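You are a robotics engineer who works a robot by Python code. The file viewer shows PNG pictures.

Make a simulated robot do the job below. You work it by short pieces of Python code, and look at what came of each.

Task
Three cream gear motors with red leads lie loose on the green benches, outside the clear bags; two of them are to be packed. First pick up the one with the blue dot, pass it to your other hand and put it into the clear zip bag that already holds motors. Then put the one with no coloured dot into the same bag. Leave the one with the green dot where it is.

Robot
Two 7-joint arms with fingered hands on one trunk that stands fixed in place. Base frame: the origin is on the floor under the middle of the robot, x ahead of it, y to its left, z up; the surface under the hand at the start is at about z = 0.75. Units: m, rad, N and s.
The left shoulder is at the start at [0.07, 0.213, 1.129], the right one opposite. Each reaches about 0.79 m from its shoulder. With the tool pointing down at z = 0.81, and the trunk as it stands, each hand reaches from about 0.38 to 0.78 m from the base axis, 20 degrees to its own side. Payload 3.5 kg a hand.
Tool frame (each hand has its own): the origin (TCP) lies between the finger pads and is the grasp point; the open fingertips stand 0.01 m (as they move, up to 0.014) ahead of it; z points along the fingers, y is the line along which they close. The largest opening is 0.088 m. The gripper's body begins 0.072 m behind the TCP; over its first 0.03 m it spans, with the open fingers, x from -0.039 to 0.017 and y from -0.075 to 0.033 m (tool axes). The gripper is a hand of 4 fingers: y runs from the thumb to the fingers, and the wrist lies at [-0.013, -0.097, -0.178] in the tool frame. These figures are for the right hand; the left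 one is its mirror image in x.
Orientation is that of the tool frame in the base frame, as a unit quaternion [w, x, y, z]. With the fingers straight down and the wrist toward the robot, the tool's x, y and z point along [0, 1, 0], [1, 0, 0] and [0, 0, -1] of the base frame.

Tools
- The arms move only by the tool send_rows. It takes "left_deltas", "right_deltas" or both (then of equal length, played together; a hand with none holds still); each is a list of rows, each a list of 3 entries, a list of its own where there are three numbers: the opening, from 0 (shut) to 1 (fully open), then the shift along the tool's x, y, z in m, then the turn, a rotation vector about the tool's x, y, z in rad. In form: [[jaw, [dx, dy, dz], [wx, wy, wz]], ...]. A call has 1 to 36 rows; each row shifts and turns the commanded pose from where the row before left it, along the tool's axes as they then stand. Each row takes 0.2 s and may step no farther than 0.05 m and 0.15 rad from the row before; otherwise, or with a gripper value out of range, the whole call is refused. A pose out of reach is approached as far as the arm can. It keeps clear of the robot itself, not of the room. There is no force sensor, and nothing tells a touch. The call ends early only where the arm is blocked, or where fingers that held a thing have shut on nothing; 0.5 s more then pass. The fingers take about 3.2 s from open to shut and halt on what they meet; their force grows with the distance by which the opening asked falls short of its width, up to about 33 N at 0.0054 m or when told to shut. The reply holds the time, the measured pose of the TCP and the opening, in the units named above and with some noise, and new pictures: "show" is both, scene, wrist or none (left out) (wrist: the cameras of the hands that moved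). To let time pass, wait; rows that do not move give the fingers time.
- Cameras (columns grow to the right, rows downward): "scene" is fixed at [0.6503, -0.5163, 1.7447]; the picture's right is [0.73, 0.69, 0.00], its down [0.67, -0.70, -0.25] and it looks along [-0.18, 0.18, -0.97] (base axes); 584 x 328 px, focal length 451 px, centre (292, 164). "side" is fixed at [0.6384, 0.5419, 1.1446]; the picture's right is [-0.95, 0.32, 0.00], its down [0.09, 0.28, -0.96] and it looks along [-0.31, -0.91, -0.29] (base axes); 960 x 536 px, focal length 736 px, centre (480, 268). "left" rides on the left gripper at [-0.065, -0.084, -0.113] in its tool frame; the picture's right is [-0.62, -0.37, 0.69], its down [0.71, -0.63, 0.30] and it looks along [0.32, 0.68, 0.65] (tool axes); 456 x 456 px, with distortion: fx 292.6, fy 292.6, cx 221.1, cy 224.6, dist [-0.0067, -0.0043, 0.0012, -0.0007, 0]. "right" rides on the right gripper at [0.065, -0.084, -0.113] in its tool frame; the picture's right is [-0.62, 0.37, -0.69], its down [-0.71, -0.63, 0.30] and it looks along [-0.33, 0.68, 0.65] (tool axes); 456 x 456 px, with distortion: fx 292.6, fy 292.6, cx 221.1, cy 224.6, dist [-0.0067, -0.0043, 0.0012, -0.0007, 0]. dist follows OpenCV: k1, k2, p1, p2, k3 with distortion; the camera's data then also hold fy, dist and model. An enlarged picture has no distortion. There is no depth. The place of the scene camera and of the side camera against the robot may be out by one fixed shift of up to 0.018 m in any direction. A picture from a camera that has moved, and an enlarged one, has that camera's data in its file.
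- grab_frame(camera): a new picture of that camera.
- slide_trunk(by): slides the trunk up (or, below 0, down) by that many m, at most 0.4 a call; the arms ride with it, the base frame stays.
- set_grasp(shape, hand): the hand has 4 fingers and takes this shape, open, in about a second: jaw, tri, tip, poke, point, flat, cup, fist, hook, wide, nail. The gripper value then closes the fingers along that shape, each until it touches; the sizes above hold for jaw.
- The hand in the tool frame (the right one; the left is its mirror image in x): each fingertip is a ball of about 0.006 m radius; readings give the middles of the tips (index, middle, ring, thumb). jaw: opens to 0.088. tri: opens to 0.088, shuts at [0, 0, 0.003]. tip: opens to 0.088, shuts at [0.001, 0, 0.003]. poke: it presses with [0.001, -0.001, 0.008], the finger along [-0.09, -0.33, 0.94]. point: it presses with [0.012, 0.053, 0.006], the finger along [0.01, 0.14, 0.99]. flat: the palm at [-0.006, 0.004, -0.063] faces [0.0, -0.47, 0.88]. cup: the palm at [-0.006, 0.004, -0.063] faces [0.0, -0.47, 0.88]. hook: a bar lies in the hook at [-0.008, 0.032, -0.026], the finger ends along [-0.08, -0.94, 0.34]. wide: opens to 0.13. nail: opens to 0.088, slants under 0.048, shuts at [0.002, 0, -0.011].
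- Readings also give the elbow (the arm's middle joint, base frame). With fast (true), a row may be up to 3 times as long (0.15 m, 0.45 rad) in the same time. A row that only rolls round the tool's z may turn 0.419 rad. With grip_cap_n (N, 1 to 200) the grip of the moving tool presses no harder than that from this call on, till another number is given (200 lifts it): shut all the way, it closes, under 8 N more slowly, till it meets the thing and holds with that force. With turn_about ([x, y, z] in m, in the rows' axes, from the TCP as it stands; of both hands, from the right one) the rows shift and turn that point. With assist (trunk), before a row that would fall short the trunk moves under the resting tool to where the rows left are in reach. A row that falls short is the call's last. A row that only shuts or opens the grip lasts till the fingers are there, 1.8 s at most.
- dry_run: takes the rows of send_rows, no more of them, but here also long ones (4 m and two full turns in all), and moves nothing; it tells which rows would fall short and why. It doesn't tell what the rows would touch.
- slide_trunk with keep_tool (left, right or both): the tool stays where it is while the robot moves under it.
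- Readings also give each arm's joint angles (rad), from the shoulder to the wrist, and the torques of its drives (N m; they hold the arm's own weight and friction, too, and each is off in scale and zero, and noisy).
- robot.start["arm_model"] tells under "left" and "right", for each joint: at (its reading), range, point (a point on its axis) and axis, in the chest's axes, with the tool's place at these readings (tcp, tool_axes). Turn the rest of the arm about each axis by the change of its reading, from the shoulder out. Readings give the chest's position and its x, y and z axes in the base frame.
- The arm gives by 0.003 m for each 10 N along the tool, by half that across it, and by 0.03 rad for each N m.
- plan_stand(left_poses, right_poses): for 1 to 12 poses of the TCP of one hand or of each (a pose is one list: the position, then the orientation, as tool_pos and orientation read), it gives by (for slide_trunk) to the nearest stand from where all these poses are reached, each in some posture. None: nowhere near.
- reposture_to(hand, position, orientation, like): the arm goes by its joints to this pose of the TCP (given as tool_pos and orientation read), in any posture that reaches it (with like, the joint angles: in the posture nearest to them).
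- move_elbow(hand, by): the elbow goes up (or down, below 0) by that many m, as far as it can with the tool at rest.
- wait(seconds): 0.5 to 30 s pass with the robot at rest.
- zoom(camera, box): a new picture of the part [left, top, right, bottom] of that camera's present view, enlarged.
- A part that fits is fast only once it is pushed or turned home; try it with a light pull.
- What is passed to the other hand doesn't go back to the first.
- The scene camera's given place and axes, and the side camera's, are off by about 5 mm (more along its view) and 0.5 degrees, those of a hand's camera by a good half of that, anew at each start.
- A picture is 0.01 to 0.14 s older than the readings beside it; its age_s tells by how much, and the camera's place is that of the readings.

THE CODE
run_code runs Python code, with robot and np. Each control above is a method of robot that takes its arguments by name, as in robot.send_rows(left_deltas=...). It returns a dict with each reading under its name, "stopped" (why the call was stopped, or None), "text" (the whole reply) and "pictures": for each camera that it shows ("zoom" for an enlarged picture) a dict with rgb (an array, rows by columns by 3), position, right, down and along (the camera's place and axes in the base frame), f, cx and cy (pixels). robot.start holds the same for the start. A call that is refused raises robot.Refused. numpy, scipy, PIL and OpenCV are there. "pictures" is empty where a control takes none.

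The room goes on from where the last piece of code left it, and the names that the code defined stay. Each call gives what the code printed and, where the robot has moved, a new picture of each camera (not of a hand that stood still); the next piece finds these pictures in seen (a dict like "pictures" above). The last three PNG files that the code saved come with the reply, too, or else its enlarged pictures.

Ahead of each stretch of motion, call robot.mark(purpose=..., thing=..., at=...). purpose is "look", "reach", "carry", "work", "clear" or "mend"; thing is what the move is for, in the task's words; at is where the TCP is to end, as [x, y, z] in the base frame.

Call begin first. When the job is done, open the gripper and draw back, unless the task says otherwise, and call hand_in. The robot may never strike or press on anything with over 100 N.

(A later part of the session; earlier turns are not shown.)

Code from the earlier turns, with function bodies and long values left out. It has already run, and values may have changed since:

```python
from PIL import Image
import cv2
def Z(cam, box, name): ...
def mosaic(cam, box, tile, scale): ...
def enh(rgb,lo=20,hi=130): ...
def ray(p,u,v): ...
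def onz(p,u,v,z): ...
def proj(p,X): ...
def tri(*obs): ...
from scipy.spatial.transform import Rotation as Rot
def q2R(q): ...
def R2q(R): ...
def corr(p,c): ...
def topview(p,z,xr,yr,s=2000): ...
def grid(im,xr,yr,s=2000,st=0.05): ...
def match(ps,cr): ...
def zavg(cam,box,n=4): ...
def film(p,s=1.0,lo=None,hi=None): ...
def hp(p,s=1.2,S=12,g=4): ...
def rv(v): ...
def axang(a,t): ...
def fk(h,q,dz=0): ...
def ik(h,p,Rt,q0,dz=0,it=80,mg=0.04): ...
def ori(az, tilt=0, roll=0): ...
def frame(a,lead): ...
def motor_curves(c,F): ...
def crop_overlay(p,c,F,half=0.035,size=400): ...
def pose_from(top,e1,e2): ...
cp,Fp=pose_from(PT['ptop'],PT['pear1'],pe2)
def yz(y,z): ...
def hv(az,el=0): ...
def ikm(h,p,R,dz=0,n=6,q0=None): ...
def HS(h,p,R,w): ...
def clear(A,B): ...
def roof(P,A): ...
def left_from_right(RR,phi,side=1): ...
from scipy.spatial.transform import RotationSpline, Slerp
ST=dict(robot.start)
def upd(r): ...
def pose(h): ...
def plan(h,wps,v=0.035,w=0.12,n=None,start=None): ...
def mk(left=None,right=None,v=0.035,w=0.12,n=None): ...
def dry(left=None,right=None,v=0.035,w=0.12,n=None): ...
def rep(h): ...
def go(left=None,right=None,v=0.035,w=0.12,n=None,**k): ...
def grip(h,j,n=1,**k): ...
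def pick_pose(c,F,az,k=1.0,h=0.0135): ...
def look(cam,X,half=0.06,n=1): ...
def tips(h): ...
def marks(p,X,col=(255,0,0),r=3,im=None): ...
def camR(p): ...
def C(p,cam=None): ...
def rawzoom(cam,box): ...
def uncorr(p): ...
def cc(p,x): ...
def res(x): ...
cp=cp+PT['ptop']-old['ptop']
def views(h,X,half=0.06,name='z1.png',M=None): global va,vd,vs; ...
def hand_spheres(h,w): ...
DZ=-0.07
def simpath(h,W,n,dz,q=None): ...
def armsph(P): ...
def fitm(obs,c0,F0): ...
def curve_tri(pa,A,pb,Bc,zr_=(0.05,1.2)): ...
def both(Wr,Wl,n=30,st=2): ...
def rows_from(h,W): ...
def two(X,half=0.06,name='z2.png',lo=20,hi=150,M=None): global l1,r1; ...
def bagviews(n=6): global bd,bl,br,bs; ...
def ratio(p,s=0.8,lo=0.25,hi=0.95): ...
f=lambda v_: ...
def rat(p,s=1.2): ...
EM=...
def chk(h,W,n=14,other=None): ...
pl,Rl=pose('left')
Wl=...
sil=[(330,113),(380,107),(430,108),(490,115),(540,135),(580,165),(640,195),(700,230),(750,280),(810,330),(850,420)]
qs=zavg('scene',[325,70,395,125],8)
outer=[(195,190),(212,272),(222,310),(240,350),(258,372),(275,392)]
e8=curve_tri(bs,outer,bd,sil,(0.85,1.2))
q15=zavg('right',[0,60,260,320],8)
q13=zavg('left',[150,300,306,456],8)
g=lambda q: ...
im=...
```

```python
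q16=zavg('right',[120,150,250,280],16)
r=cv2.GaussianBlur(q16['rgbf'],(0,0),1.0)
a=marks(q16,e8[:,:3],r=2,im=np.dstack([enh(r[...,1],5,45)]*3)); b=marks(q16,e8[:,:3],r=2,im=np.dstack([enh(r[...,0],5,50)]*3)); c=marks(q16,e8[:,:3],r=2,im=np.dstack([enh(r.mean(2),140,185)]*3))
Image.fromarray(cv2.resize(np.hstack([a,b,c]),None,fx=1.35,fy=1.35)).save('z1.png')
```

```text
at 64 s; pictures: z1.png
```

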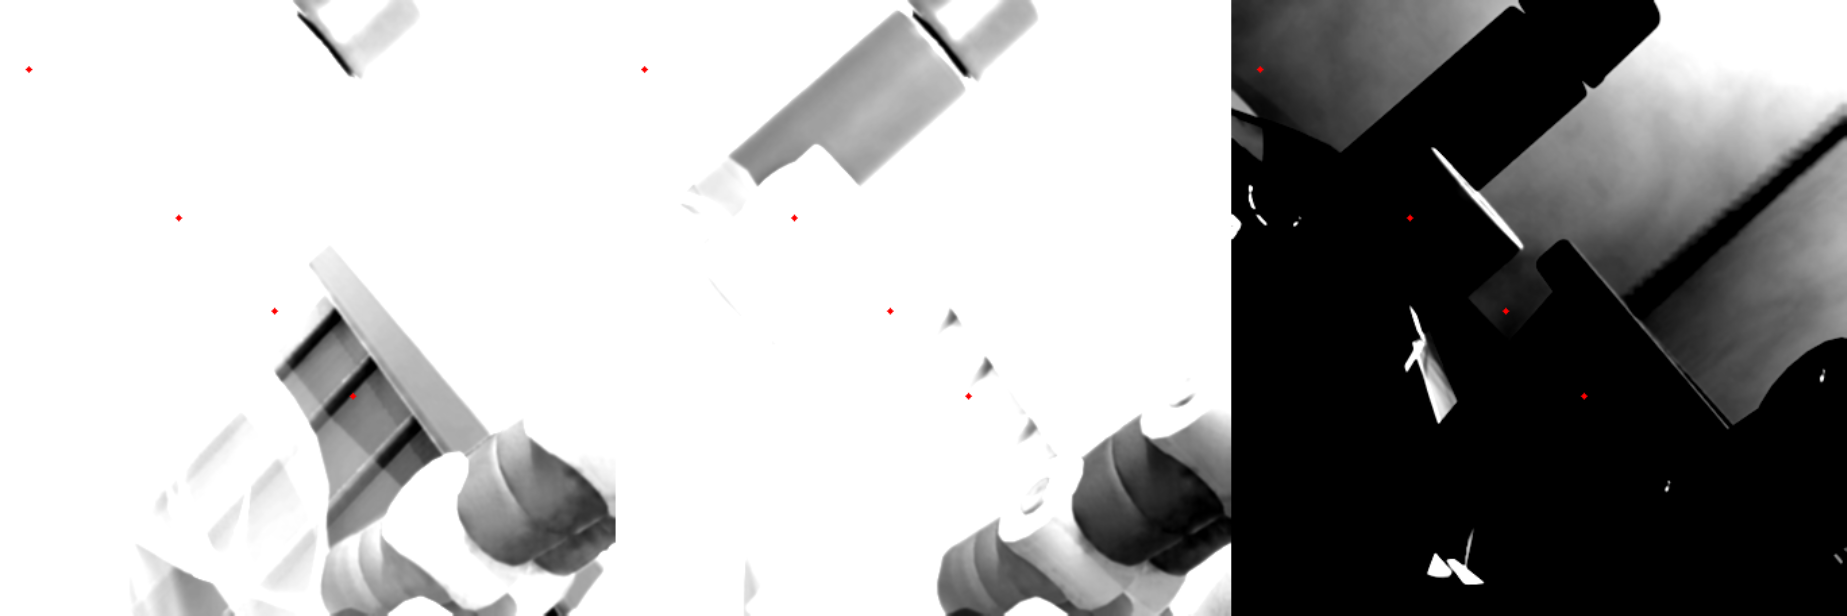

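```python
E=np.array([0.487,-0.169,0.857]); t=np.array([0.82,-0.55,0.16]); t/=np.linalg.norm(t)
u=np.array([-0.30,-0.46,0.83]); u-=t*(u@t); u/=np.linalg.norm(u); n=np.cross(u,t); print(t,u,n)
PL=E-u*0.015
T2=np.array([0.518,-0.157,0.783]); R2=ori(88,42)
for gam in (20,35,50):
    g_=np.radians(gam); Rk=yz(-n,-u*np.cos(g_)+t*np.sin(g_))
    q,e=ik('left',PL,Rk,ST['left_joint angles'],DZ); B=HS('right',T2,R2,0.045)
    print(gam,q.round(2),round(e,4),'now',round(clear(HS('left',PL,Rk,0.03),HS('right',*pose('right'),0)),3),[round(clear(HS('left',PL+d,Rk,0),B),3) for d in ([0,0,0],[0,0.015,0.015],[0.005,0.02,0.02],[0.01,0.025,0.025])], round(clear(HS('left',PL,Rk,0.03),EM),3))
    W=[(PL+u*0.045+[-0.015,-0.005,0],Rk,0.36),(PL,Rk,0.36)]
    dry(left=W,v=0.02)
```

```text
[ 0.8198 -0.5499  0.16  ] [-0.4207 -0.3888  0.8196] [0.3885 0.7392 0.5501]
20 [ 1.5  -0.29  1.87  1.06  1.41  0.44 -2.71] 0.0 now 0.044 [-0.005, 0.006, 0.009, 0.013] 0.059
20 rows: every row is in reach
left fingertips at the last pose, as now bent (base frame): [[0.481, -0.175, 0.826], [0.49, -0.184, 0.832], [0.476, -0.181, 0.89], [0.503, -0.146, 0.854]]
35 [ 1.43 -0.11  1.8   1.43  1.23  0.57 -2.78] 0.0 now 0.044 [-0.004, 0.007, 0.011, 0.015] 0.059
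20 rows: every row is in reach
left fingertips at the last pose, as now bent (base frame): [[0.483, -0.175, 0.826], [0.489, -0.185, 0.834], [0.465, -0.173, 0.887], [0.504, -0.147, 0.855]]
50 [ 1.66  0.03  1.36  1.7   0.7   0.52 -2.77] 0.0 now 0.043 [-0.003, 0.008, 0.013, 0.017] 0.055
21 rows: every row is in reach
left fingertips at the last pose, as now bent (base frame): [[0.485, -0.176, 0.825], [0.488, -0.185, 0.835], [0.457, -0.165, 0.881], [0.504, -0.147, 0.855]]
at 64 s; pictures: scene, side
```

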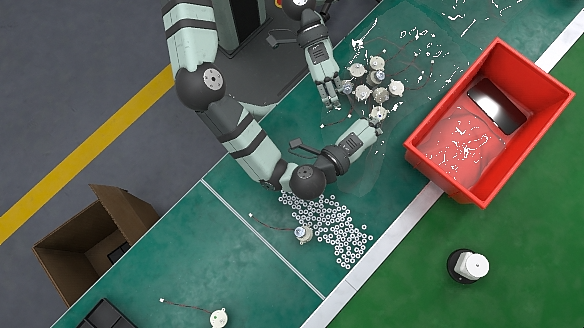

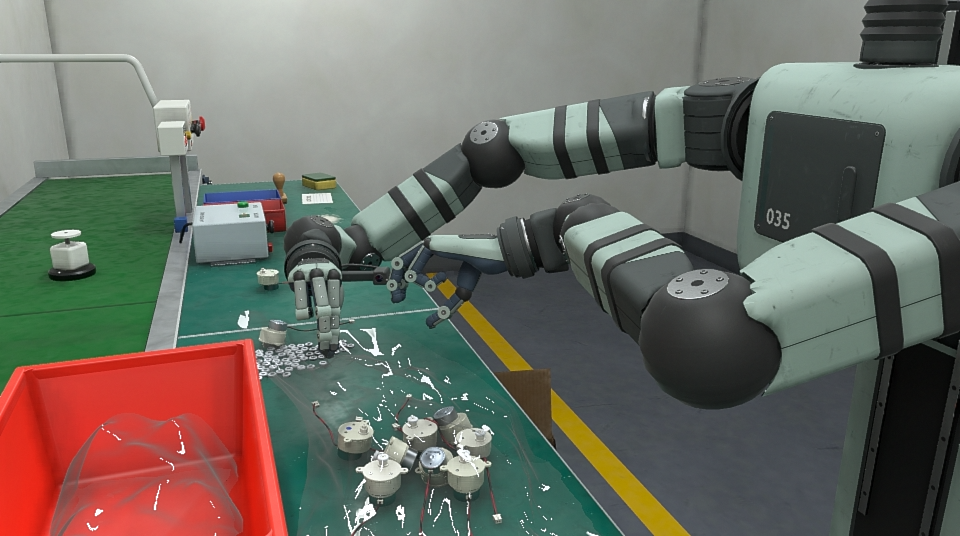

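```python
g_=np.radians(35); RK=yz(-n,-u*np.cos(g_)+t*np.sin(g_)); pl,Rl=pose('left')
Rmid=Slerp([0,1],Rot.from_matrix([Rl,RK]))(0.8).as_matrix()
W=[(PL+u*0.045+[-0.008,-0.003,0],Rmid,0.34),(PL+u*0.018,RK,0.34),(PL,RK,0.34)]
chk('left',W,8)
robot.mark(purpose='reach',thing='upper lip of the clear zip bag that holds motors',at=[float(x) for x in PL])
if dry(left=W,v=0.014,w=0.13)['text'].startswith('every'):
    go(left=W,v=0.014,w=0.13)
    views('left',PL,0.05); two(PL,0.05,lo=5,hi=150); print(tips('left'))
```

```text
[ 0.463 -0.202  0.876] [ 1.23 -0.06  1.62  1.76  0.26  1.4  -1.85] e 0.0 other 0.051 zmin 0.856 arm z 0.914 EM 0.087
[ 0.463 -0.201  0.878] [ 1.17 -0.05  1.73  1.77  0.42  1.31 -2.02] e 0.0 other 0.052 zmin 0.86 arm z 0.903 EM 0.088
[ 0.463 -0.198  0.88 ] [ 1.1  -0.06  1.92  1.75  0.71  1.21 -2.22] e 0.0 other 0.056 zmin 0.866 arm z 0.888 EM 0.09
[ 0.464 -0.194  0.881] [ 1.08 -0.12  2.06  1.69  1.03  1.12 -2.36] e 0.0 other 0.062 zmin 0.869 arm z 0.888 EM 0.092
[ 0.465 -0.188  0.882] [ 1.14 -0.17  2.13  1.6   1.28  1.   -2.46] e 0.0 other 0.067 zmin 0.864 arm z 0.906 EM 0.096
[ 0.468 -0.182  0.88 ] [ 1.23 -0.2   2.12  1.5   1.42  0.87 -2.6 ] e 0.0 other 0.064 zmin 0.859 arm z 0.932 EM 0.096
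[ 0.482 -0.173  0.864] [ 1.28 -0.19  2.07  1.4   1.43  0.78 -2.82] e 0.0 other 0.05 zmin 0.84 arm z 0.942 EM 0.076
[ 0.493 -0.163  0.845] [ 1.25 -0.16  2.04  1.39  1.37  0.77 -2.93] e 0.0 other 0.044 zmin 0.82 arm z 0.933 EM 0.059
18 rows: every row is in reach
left fingertips at the last pose, as now bent (base frame): [[0.483, -0.175, 0.825], [0.489, -0.185, 0.834], [0.466, -0.173, 0.887], [0.504, -0.147, 0.854]]
stopped: None clock 67.7 chest [0.0035, -0.0015, 1.0556]
left err [-0.0014 -0.002  -0.0022] 0.006
left pos [0.4919, -0.1652, 0.8425] open 0.0293 q [1.538, -0.091, 1.679, 1.484, 1.157, 0.466, -2.67] elbow [0.3605, 0.1555, 1.0492] 
  tips [[-0.0072, 0.0213, 0.0028], [0.0074, 0.021, 0.0033], [0.0212, -0.0059, -0.0469], [0.0001, -0.0214, 0.0032]] 
  tau [13.0, 0.13, 6.95, 0.99, -0.61, 0.61, 0.19]
[[ 0.4827 -0.1761  0.8249]
 [ 0.4895 -0.1857  0.8335]
 [ 0.4653 -0.1752  0.8858]
 [ 0.5029 -0.1494  0.8524]]
at 68 s; pictures: scene, left, side, z1.png, z2.png
```

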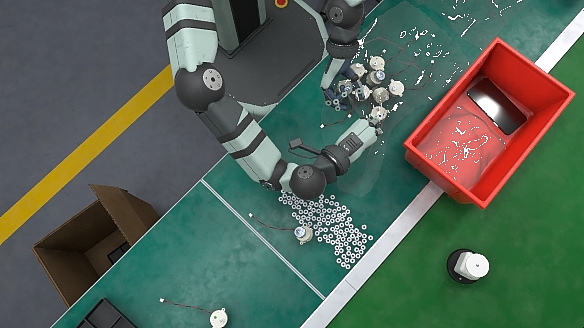

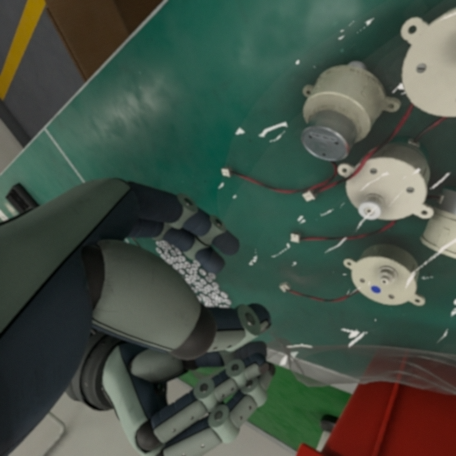

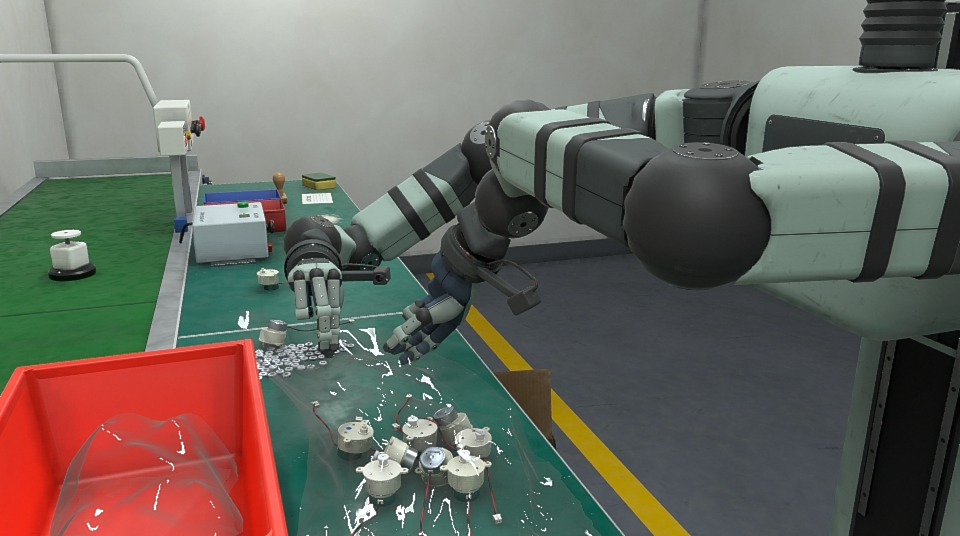

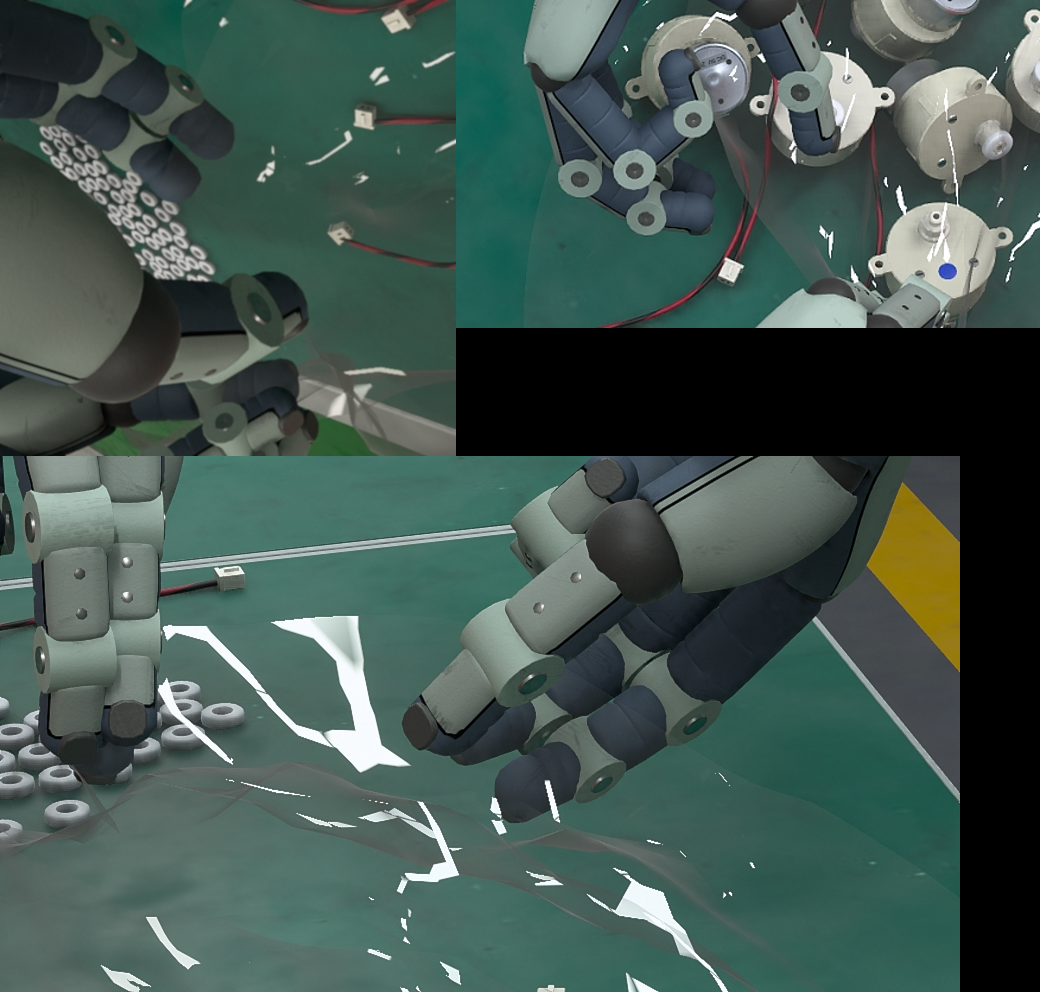

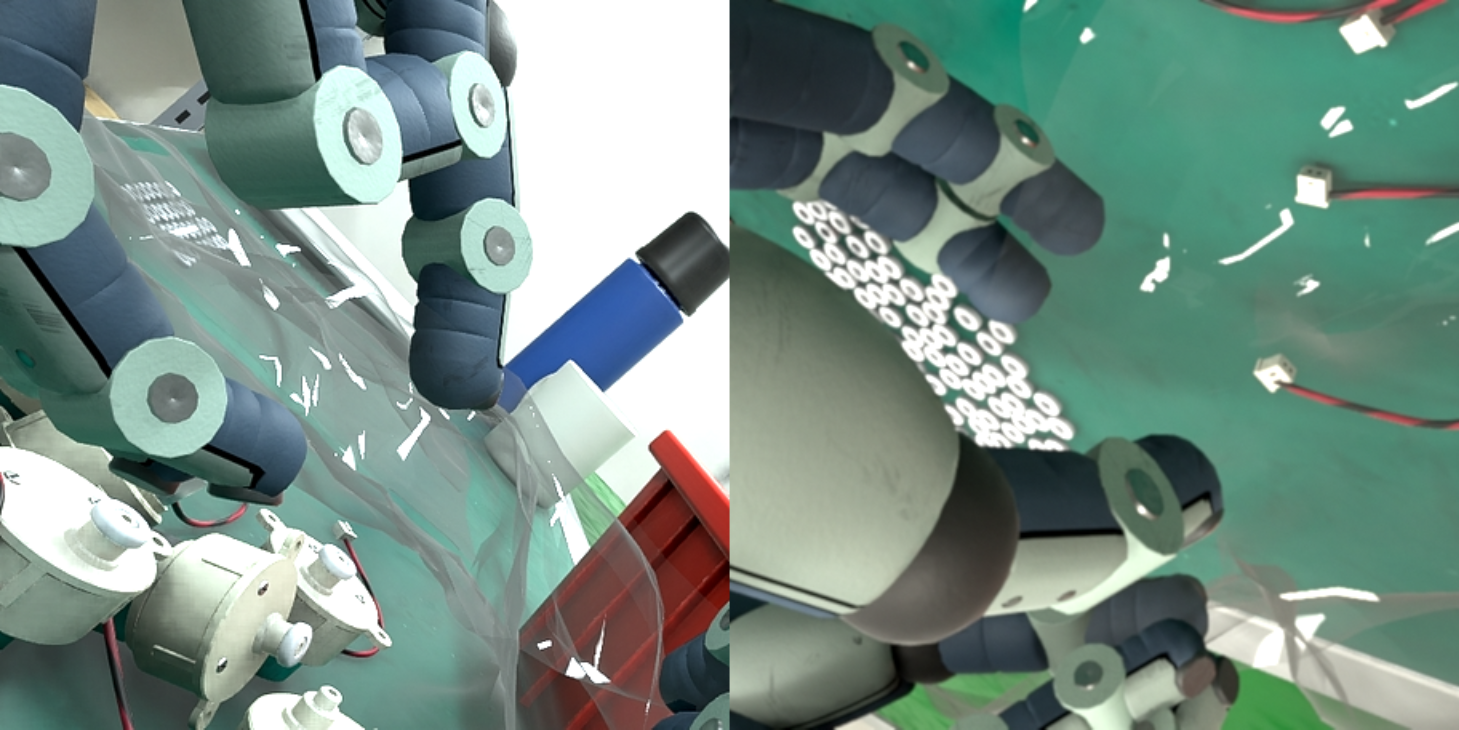

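```python
robot.mark(purpose='work',thing='hold the mouth of the clear zip bag open',at=[float(x) for x in PL])
grip('left',0.0,grip_cap_n=13)
views('left',PL+[0.03,0,0],0.06,'z3.png')
p,R=pose('right')
robot.mark(purpose='clear',thing='upper lip of the clear zip bag',at=[float(x) for x in p-R[:,2]*0.05])
grip('right',0.25)
views('right',PL+[0.03,0,0],0.07)
```

```text
stopped: None clock 70.2
left pos [0.4922, -0.1654, 0.8425] open 0.0 q [1.538, -0.091, 1.681, 1.484, 1.157, 0.466, -2.672] elbow [0.3605, 0.1555, 1.0492] 
  tips [[-0.0072, 0.0046, 0.0035], [0.0062, 0.0045, 0.0051], [0.0212, -0.0056, -0.0505], [-0.0018, -0.0045, 0.0036]] 
  tau [13.59, -1.04, 6.92, 0.92, -0.43, 0.52, 0.26]
stopped: None clock 71.6
right pos [0.5615, -0.1793, 0.8507] open 0.0237 q [1.44, 0.735, 0.935, 0.929, -1.007, -1.103, -1.127] elbow [0.2992, -0.3958, 1.0066] 
  tips [[0.0077, 0.0168, 0.0028], [-0.0074, 0.0164, 0.0032], [-0.0209, -0.0059, -0.0475], [0.0005, -0.0178, 0.0015]] 
  tau [14.27, 0.72, 4.82, -1.58, -0.95, 0.25, 0.05]
at 72 s; pictures: scene, right, left, side, z3.png, z1.png
```

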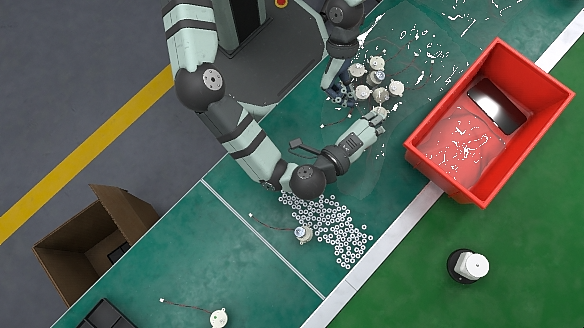

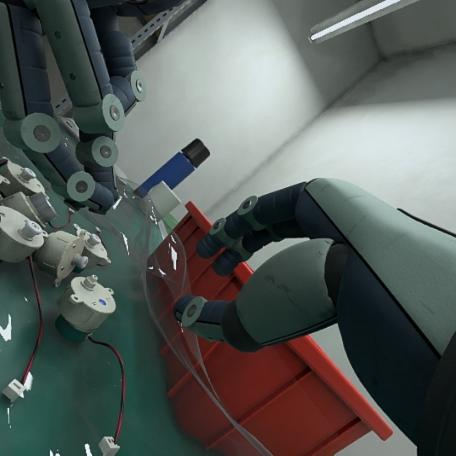

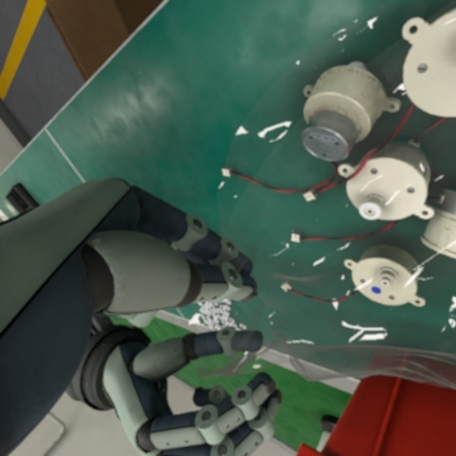

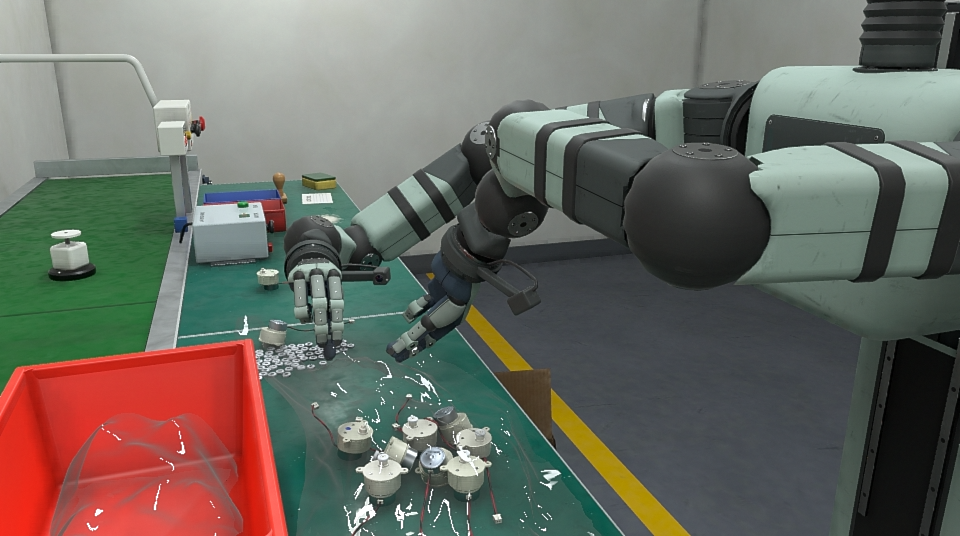

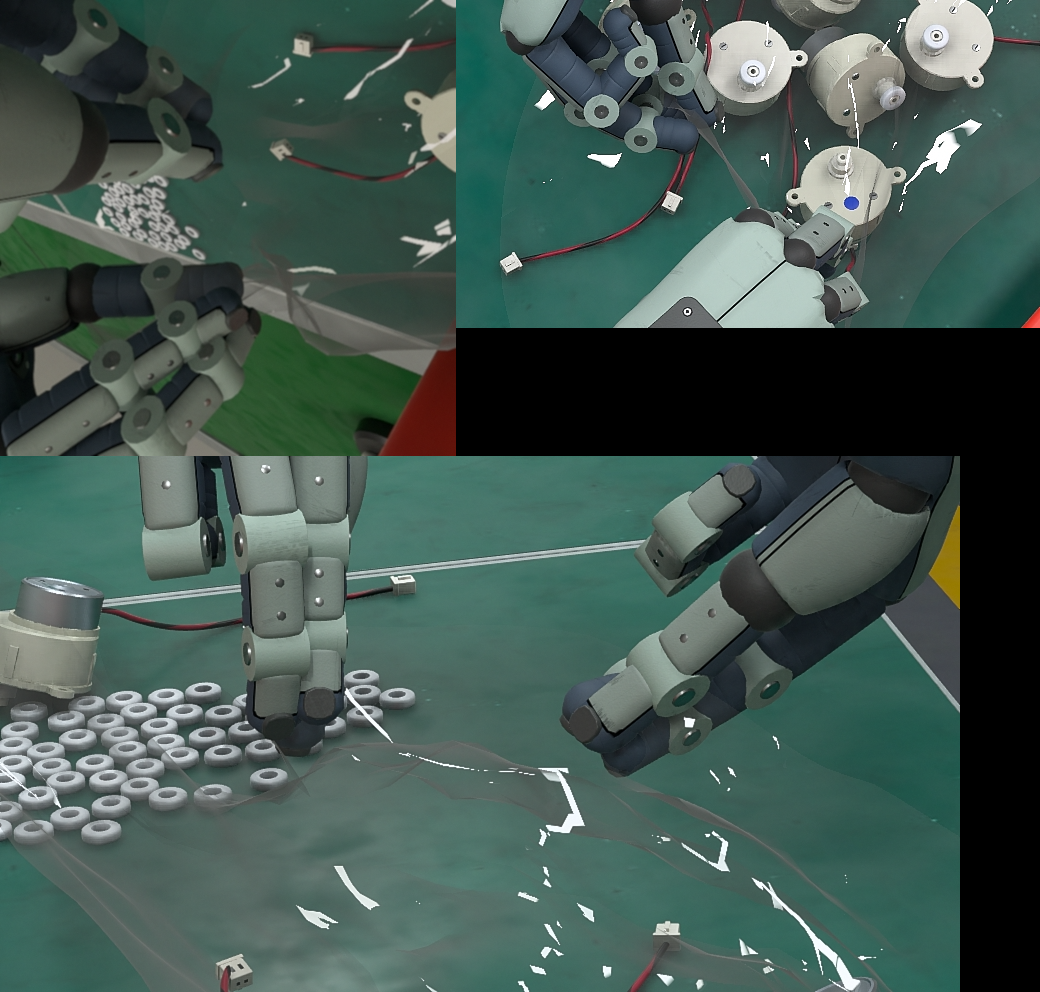

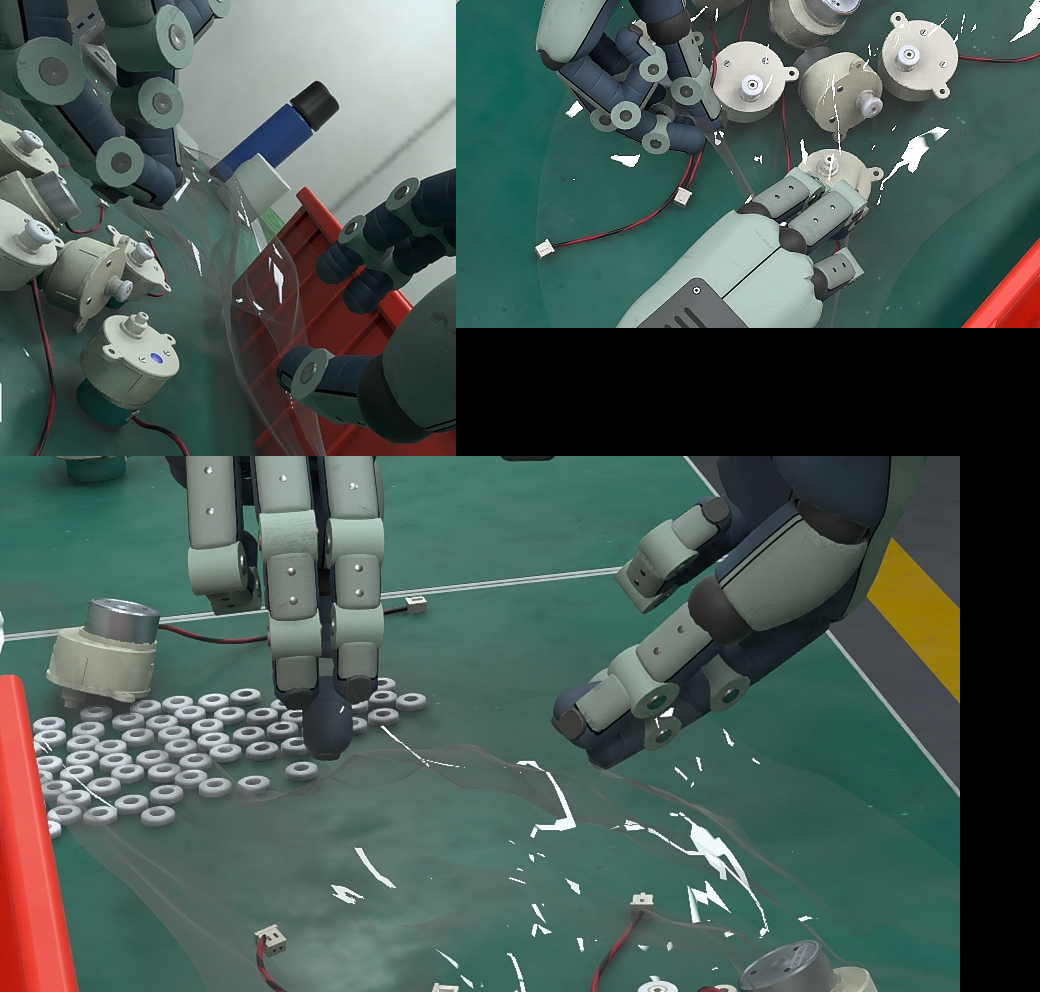

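```python
p,R=pose('right')
pP,RPl=pick_pose(cp,Fp,-64,h=0.0145); pre=pP-RPl[:,2]*0.05
W=[(p-R[:,2]*0.055,R,0.3),([0.565,-0.31,0.92],ori(35,20),0.5),([0.585,-0.41,0.89],ori(-30,3,3),0.6),(pre,RPl,0.6)]
chk('right',W,12)
robot.mark(purpose='reach',thing='gear motor with no coloured dot',at=[float(x) for x in pP])
if dry(right=W,v=0.03,w=0.13)['text'].startswith('every'):
    go(right=W,v=0.03,w=0.13)
    a=look('right',cp,0.06); s=look('side',cp+[0,0,0.03],0.06); sc=look('scene',cp+[0,0,0.02],0.06)
    Image.fromarray(np.vstack([np.hstack([crop_overlay(q,cp,Fp,size=456) for q in (a,s,sc)]),np.hstack([marks(a,tips('right')),cv2.resize(marks(s,tips('right')),(912,456))])])).save('z1.png')
```

```text
[ 0.559 -0.202  0.876] [ 1.43  0.78  1.03  0.89 -0.99 -1.2  -1.08] e 0.0 other 0.061 zmin 0.854 arm z 0.862 EM 0.13
[ 0.558 -0.235  0.897] [ 1.65  0.86  0.74  1.03 -1.02 -1.04 -1.04] e 0.0 other 0.082 zmin 0.875 arm z 0.9 EM 0.164
[ 0.559 -0.265  0.911] [ 2.12  0.87  0.21  1.36 -0.86 -0.7  -1.12] e 0.0 other 0.105 zmin 0.889 arm z 0.961 EM 0.193
[ 0.562 -0.289  0.918] [ 2.41  0.81 -0.04  1.59 -0.64 -0.45 -1.13] e 0.0 other 0.122 zmin 0.898 arm z 0.994 EM 0.215
[ 0.565 -0.314  0.92 ] [ 2.57  0.71 -0.14  1.73 -0.44 -0.22 -1.04] e 0.0 other 0.134 zmin 0.902 arm z 1.012 EM 0.237
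[ 0.569 -0.339  0.917] [ 2.62  0.66 -0.16  1.79 -0.26 -0.06 -0.83] e 0.0 other 0.132 zmin 0.901 arm z 1.012 EM 0.255
[ 0.574 -0.364  0.911] [ 2.61  0.58 -0.13  1.79 -0.06  0.04 -0.56] e 0.0 other 0.129 zmin 0.896 arm z 1.012 EM 0.266
[ 0.58  -0.388  0.902] [ 2.55  0.5  -0.08  1.74  0.15  0.05 -0.26] e 0.0 other 0.134 zmin 0.889 arm z 1.012 EM 0.267
[ 0.585 -0.41   0.89 ] [ 2.45  0.41 -0.03  1.63  0.37 -0.03  0.01] e 0.0 other 0.152 zmin 0.879 arm z 1.012 EM 0.274
[ 0.59  -0.43   0.864] [ 2.36  0.47  0.01  1.55  0.43 -0.02  0.24] e 0.0 other 0.176 zmin 0.854 arm z 0.996 EM 0.286
[ 0.594 -0.443  0.833] [ 2.26  0.52  0.06  1.48  0.47 -0.01  0.42] e 0.0 other 0.182 zmin 0.821 arm z 0.966 EM 0.292
[ 0.595 -0.449  0.818] [ 2.2   0.54  0.09  1.44  0.48 -0.01  0.5 ] e 0.0 other 0.18 zmin 0.804 arm z 0.951 EM 0.296
26 rows: every row is in reach
right fingertips at the last pose, as now bent (base frame): [[0.611, -0.461, 0.817], [0.598, -0.467, 0.813], [0.564, -0.462, 0.858], [0.588, -0.433, 0.818]]
stopped: None clock 77.5 chest [0.0028, -0.0014, 1.0602]
right err [-0.0003 -0.0004  0.0012] 0.006
right pos [0.5951, -0.4496, 0.8192] open 0.0515 q [2.232, 0.522, 0.051, 1.482, 0.456, 0.003, 0.522] elbow [0.2892, -0.3592, 1.1929] 
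  tips [[0.007, 0.0315, 0.002], [-0.007, 0.0319, 0.0028], [-0.0209, -0.0059, -0.0475], [0.0004, -0.0338, 0.0023]] 
  tau [13.9, -4.36, 2.21, -4.02, -0.06, 0.39, 0.04]
at 78 s; pictures: scene, right, side, z1.png
```

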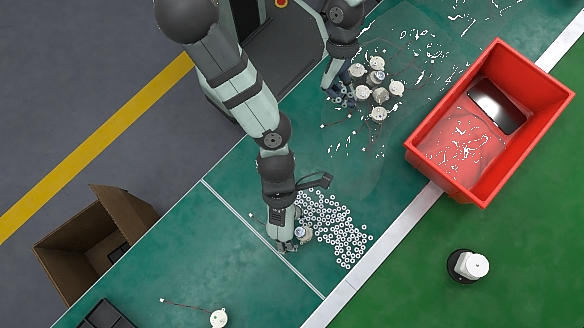

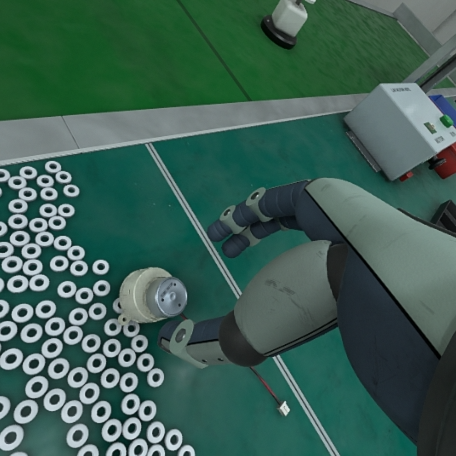

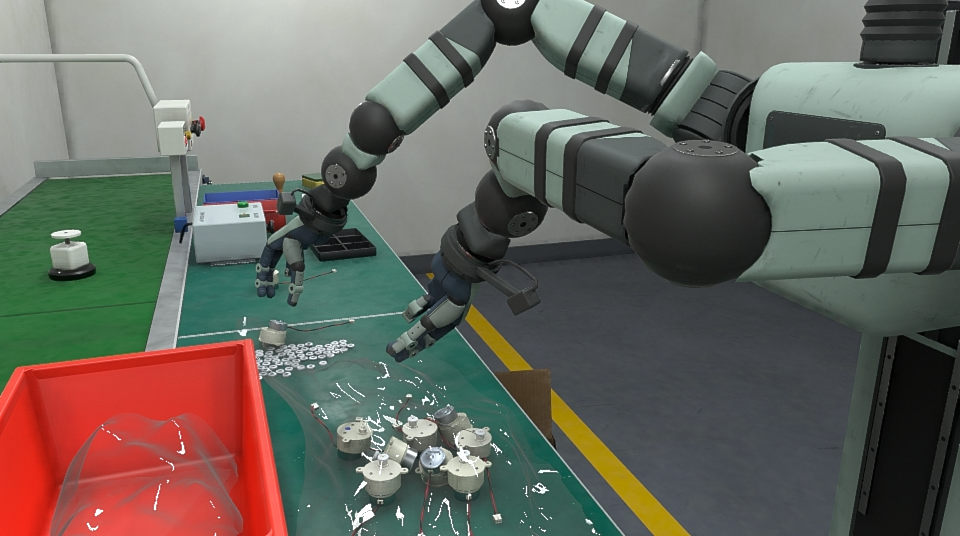

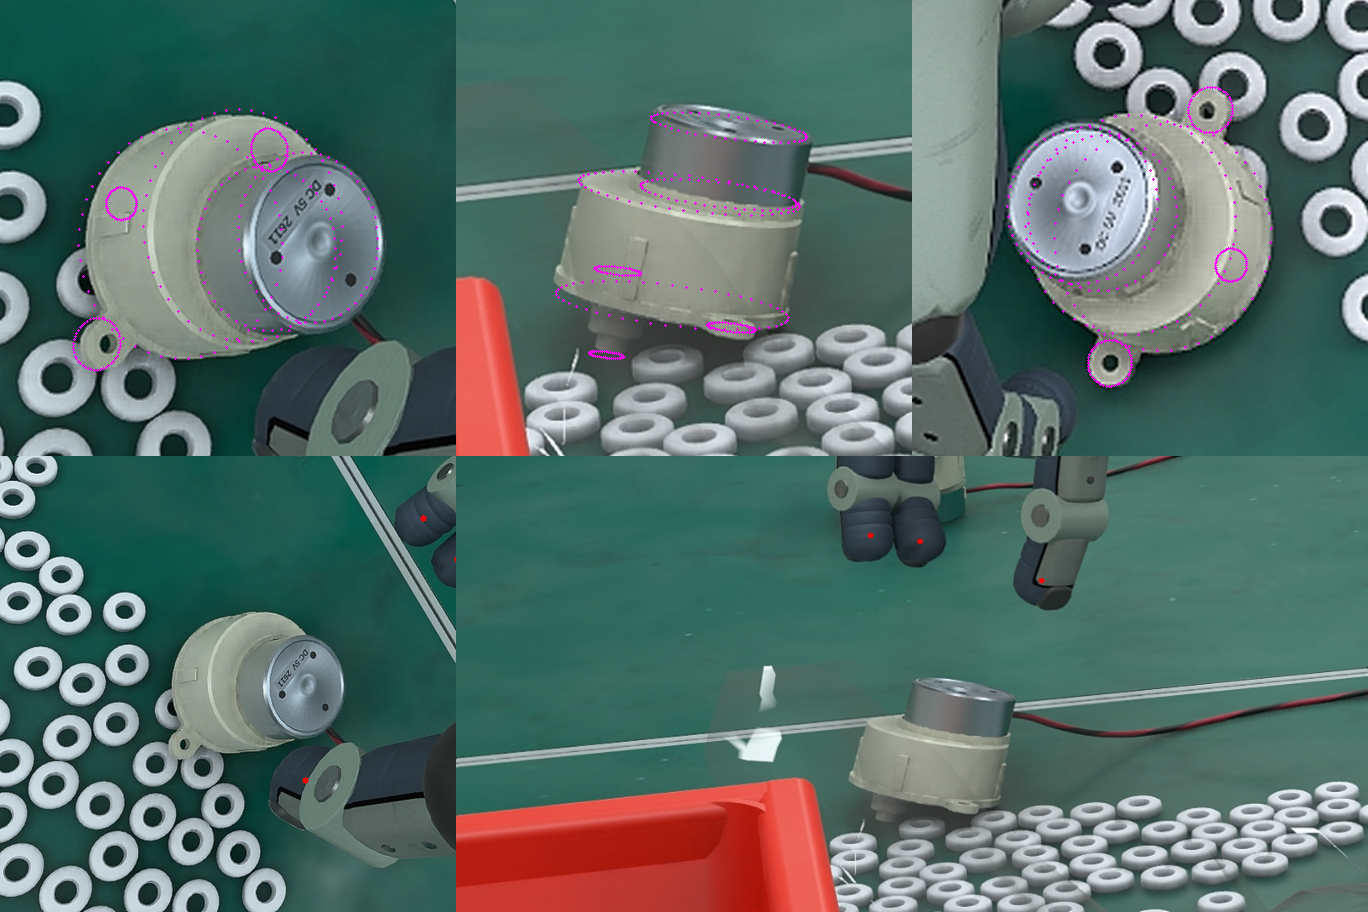

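```python
pP,RPl=pick_pose(cp,Fp,-64,h=0.0135)
go(right=[(pP-RPl[:,2]*0.025,RPl),(pP,RPl)],v=0.015)
grip('right',0.0,grip_cap_n=14)
bagviews()
views('right',pP,0.05,'z3.png')
```

```text
stopped: None clock 81.5 chest [0.0029, -0.0013, 1.0602]
right err [-0.0001  0.0006 -0.0011] 0.007
right pos [0.6069, -0.4389, 0.7682] open 0.0515 q [2.061, 0.496, 0.099, 1.389, 0.424, 0.045, 0.572] elbow [0.316, -0.3503, 1.1577] 
  tips [[0.007, 0.0315, 0.002], [-0.007, 0.0319, 0.0028], [-0.0209, -0.0059, -0.0475], [0.0004, -0.0338, 0.0023]] 
  tau [14.9, -3.54, 1.74, -3.68, -0.01, 0.45, 0.02]
stopped: None clock 83.4
right pos [0.6067, -0.4388, 0.7685] open 0.0268 q [2.063, 0.497, 0.099, 1.391, 0.424, 0.045, 0.572] elbow [0.31, -0.3516, 1.1575] 
  tips [[0.0077, 0.0184, 0.0034], [-0.007, 0.02, 0.0032], [-0.0209, -0.0061, -0.0511], [-0.0006, -0.0207, 0.0019]] 
  tau [14.62, -3.56, 1.77, -4.05, 0.03, 0.43, 0.03]
at 85 s; pictures: scene, right, side, z1.png, z2.png, z3.png
```

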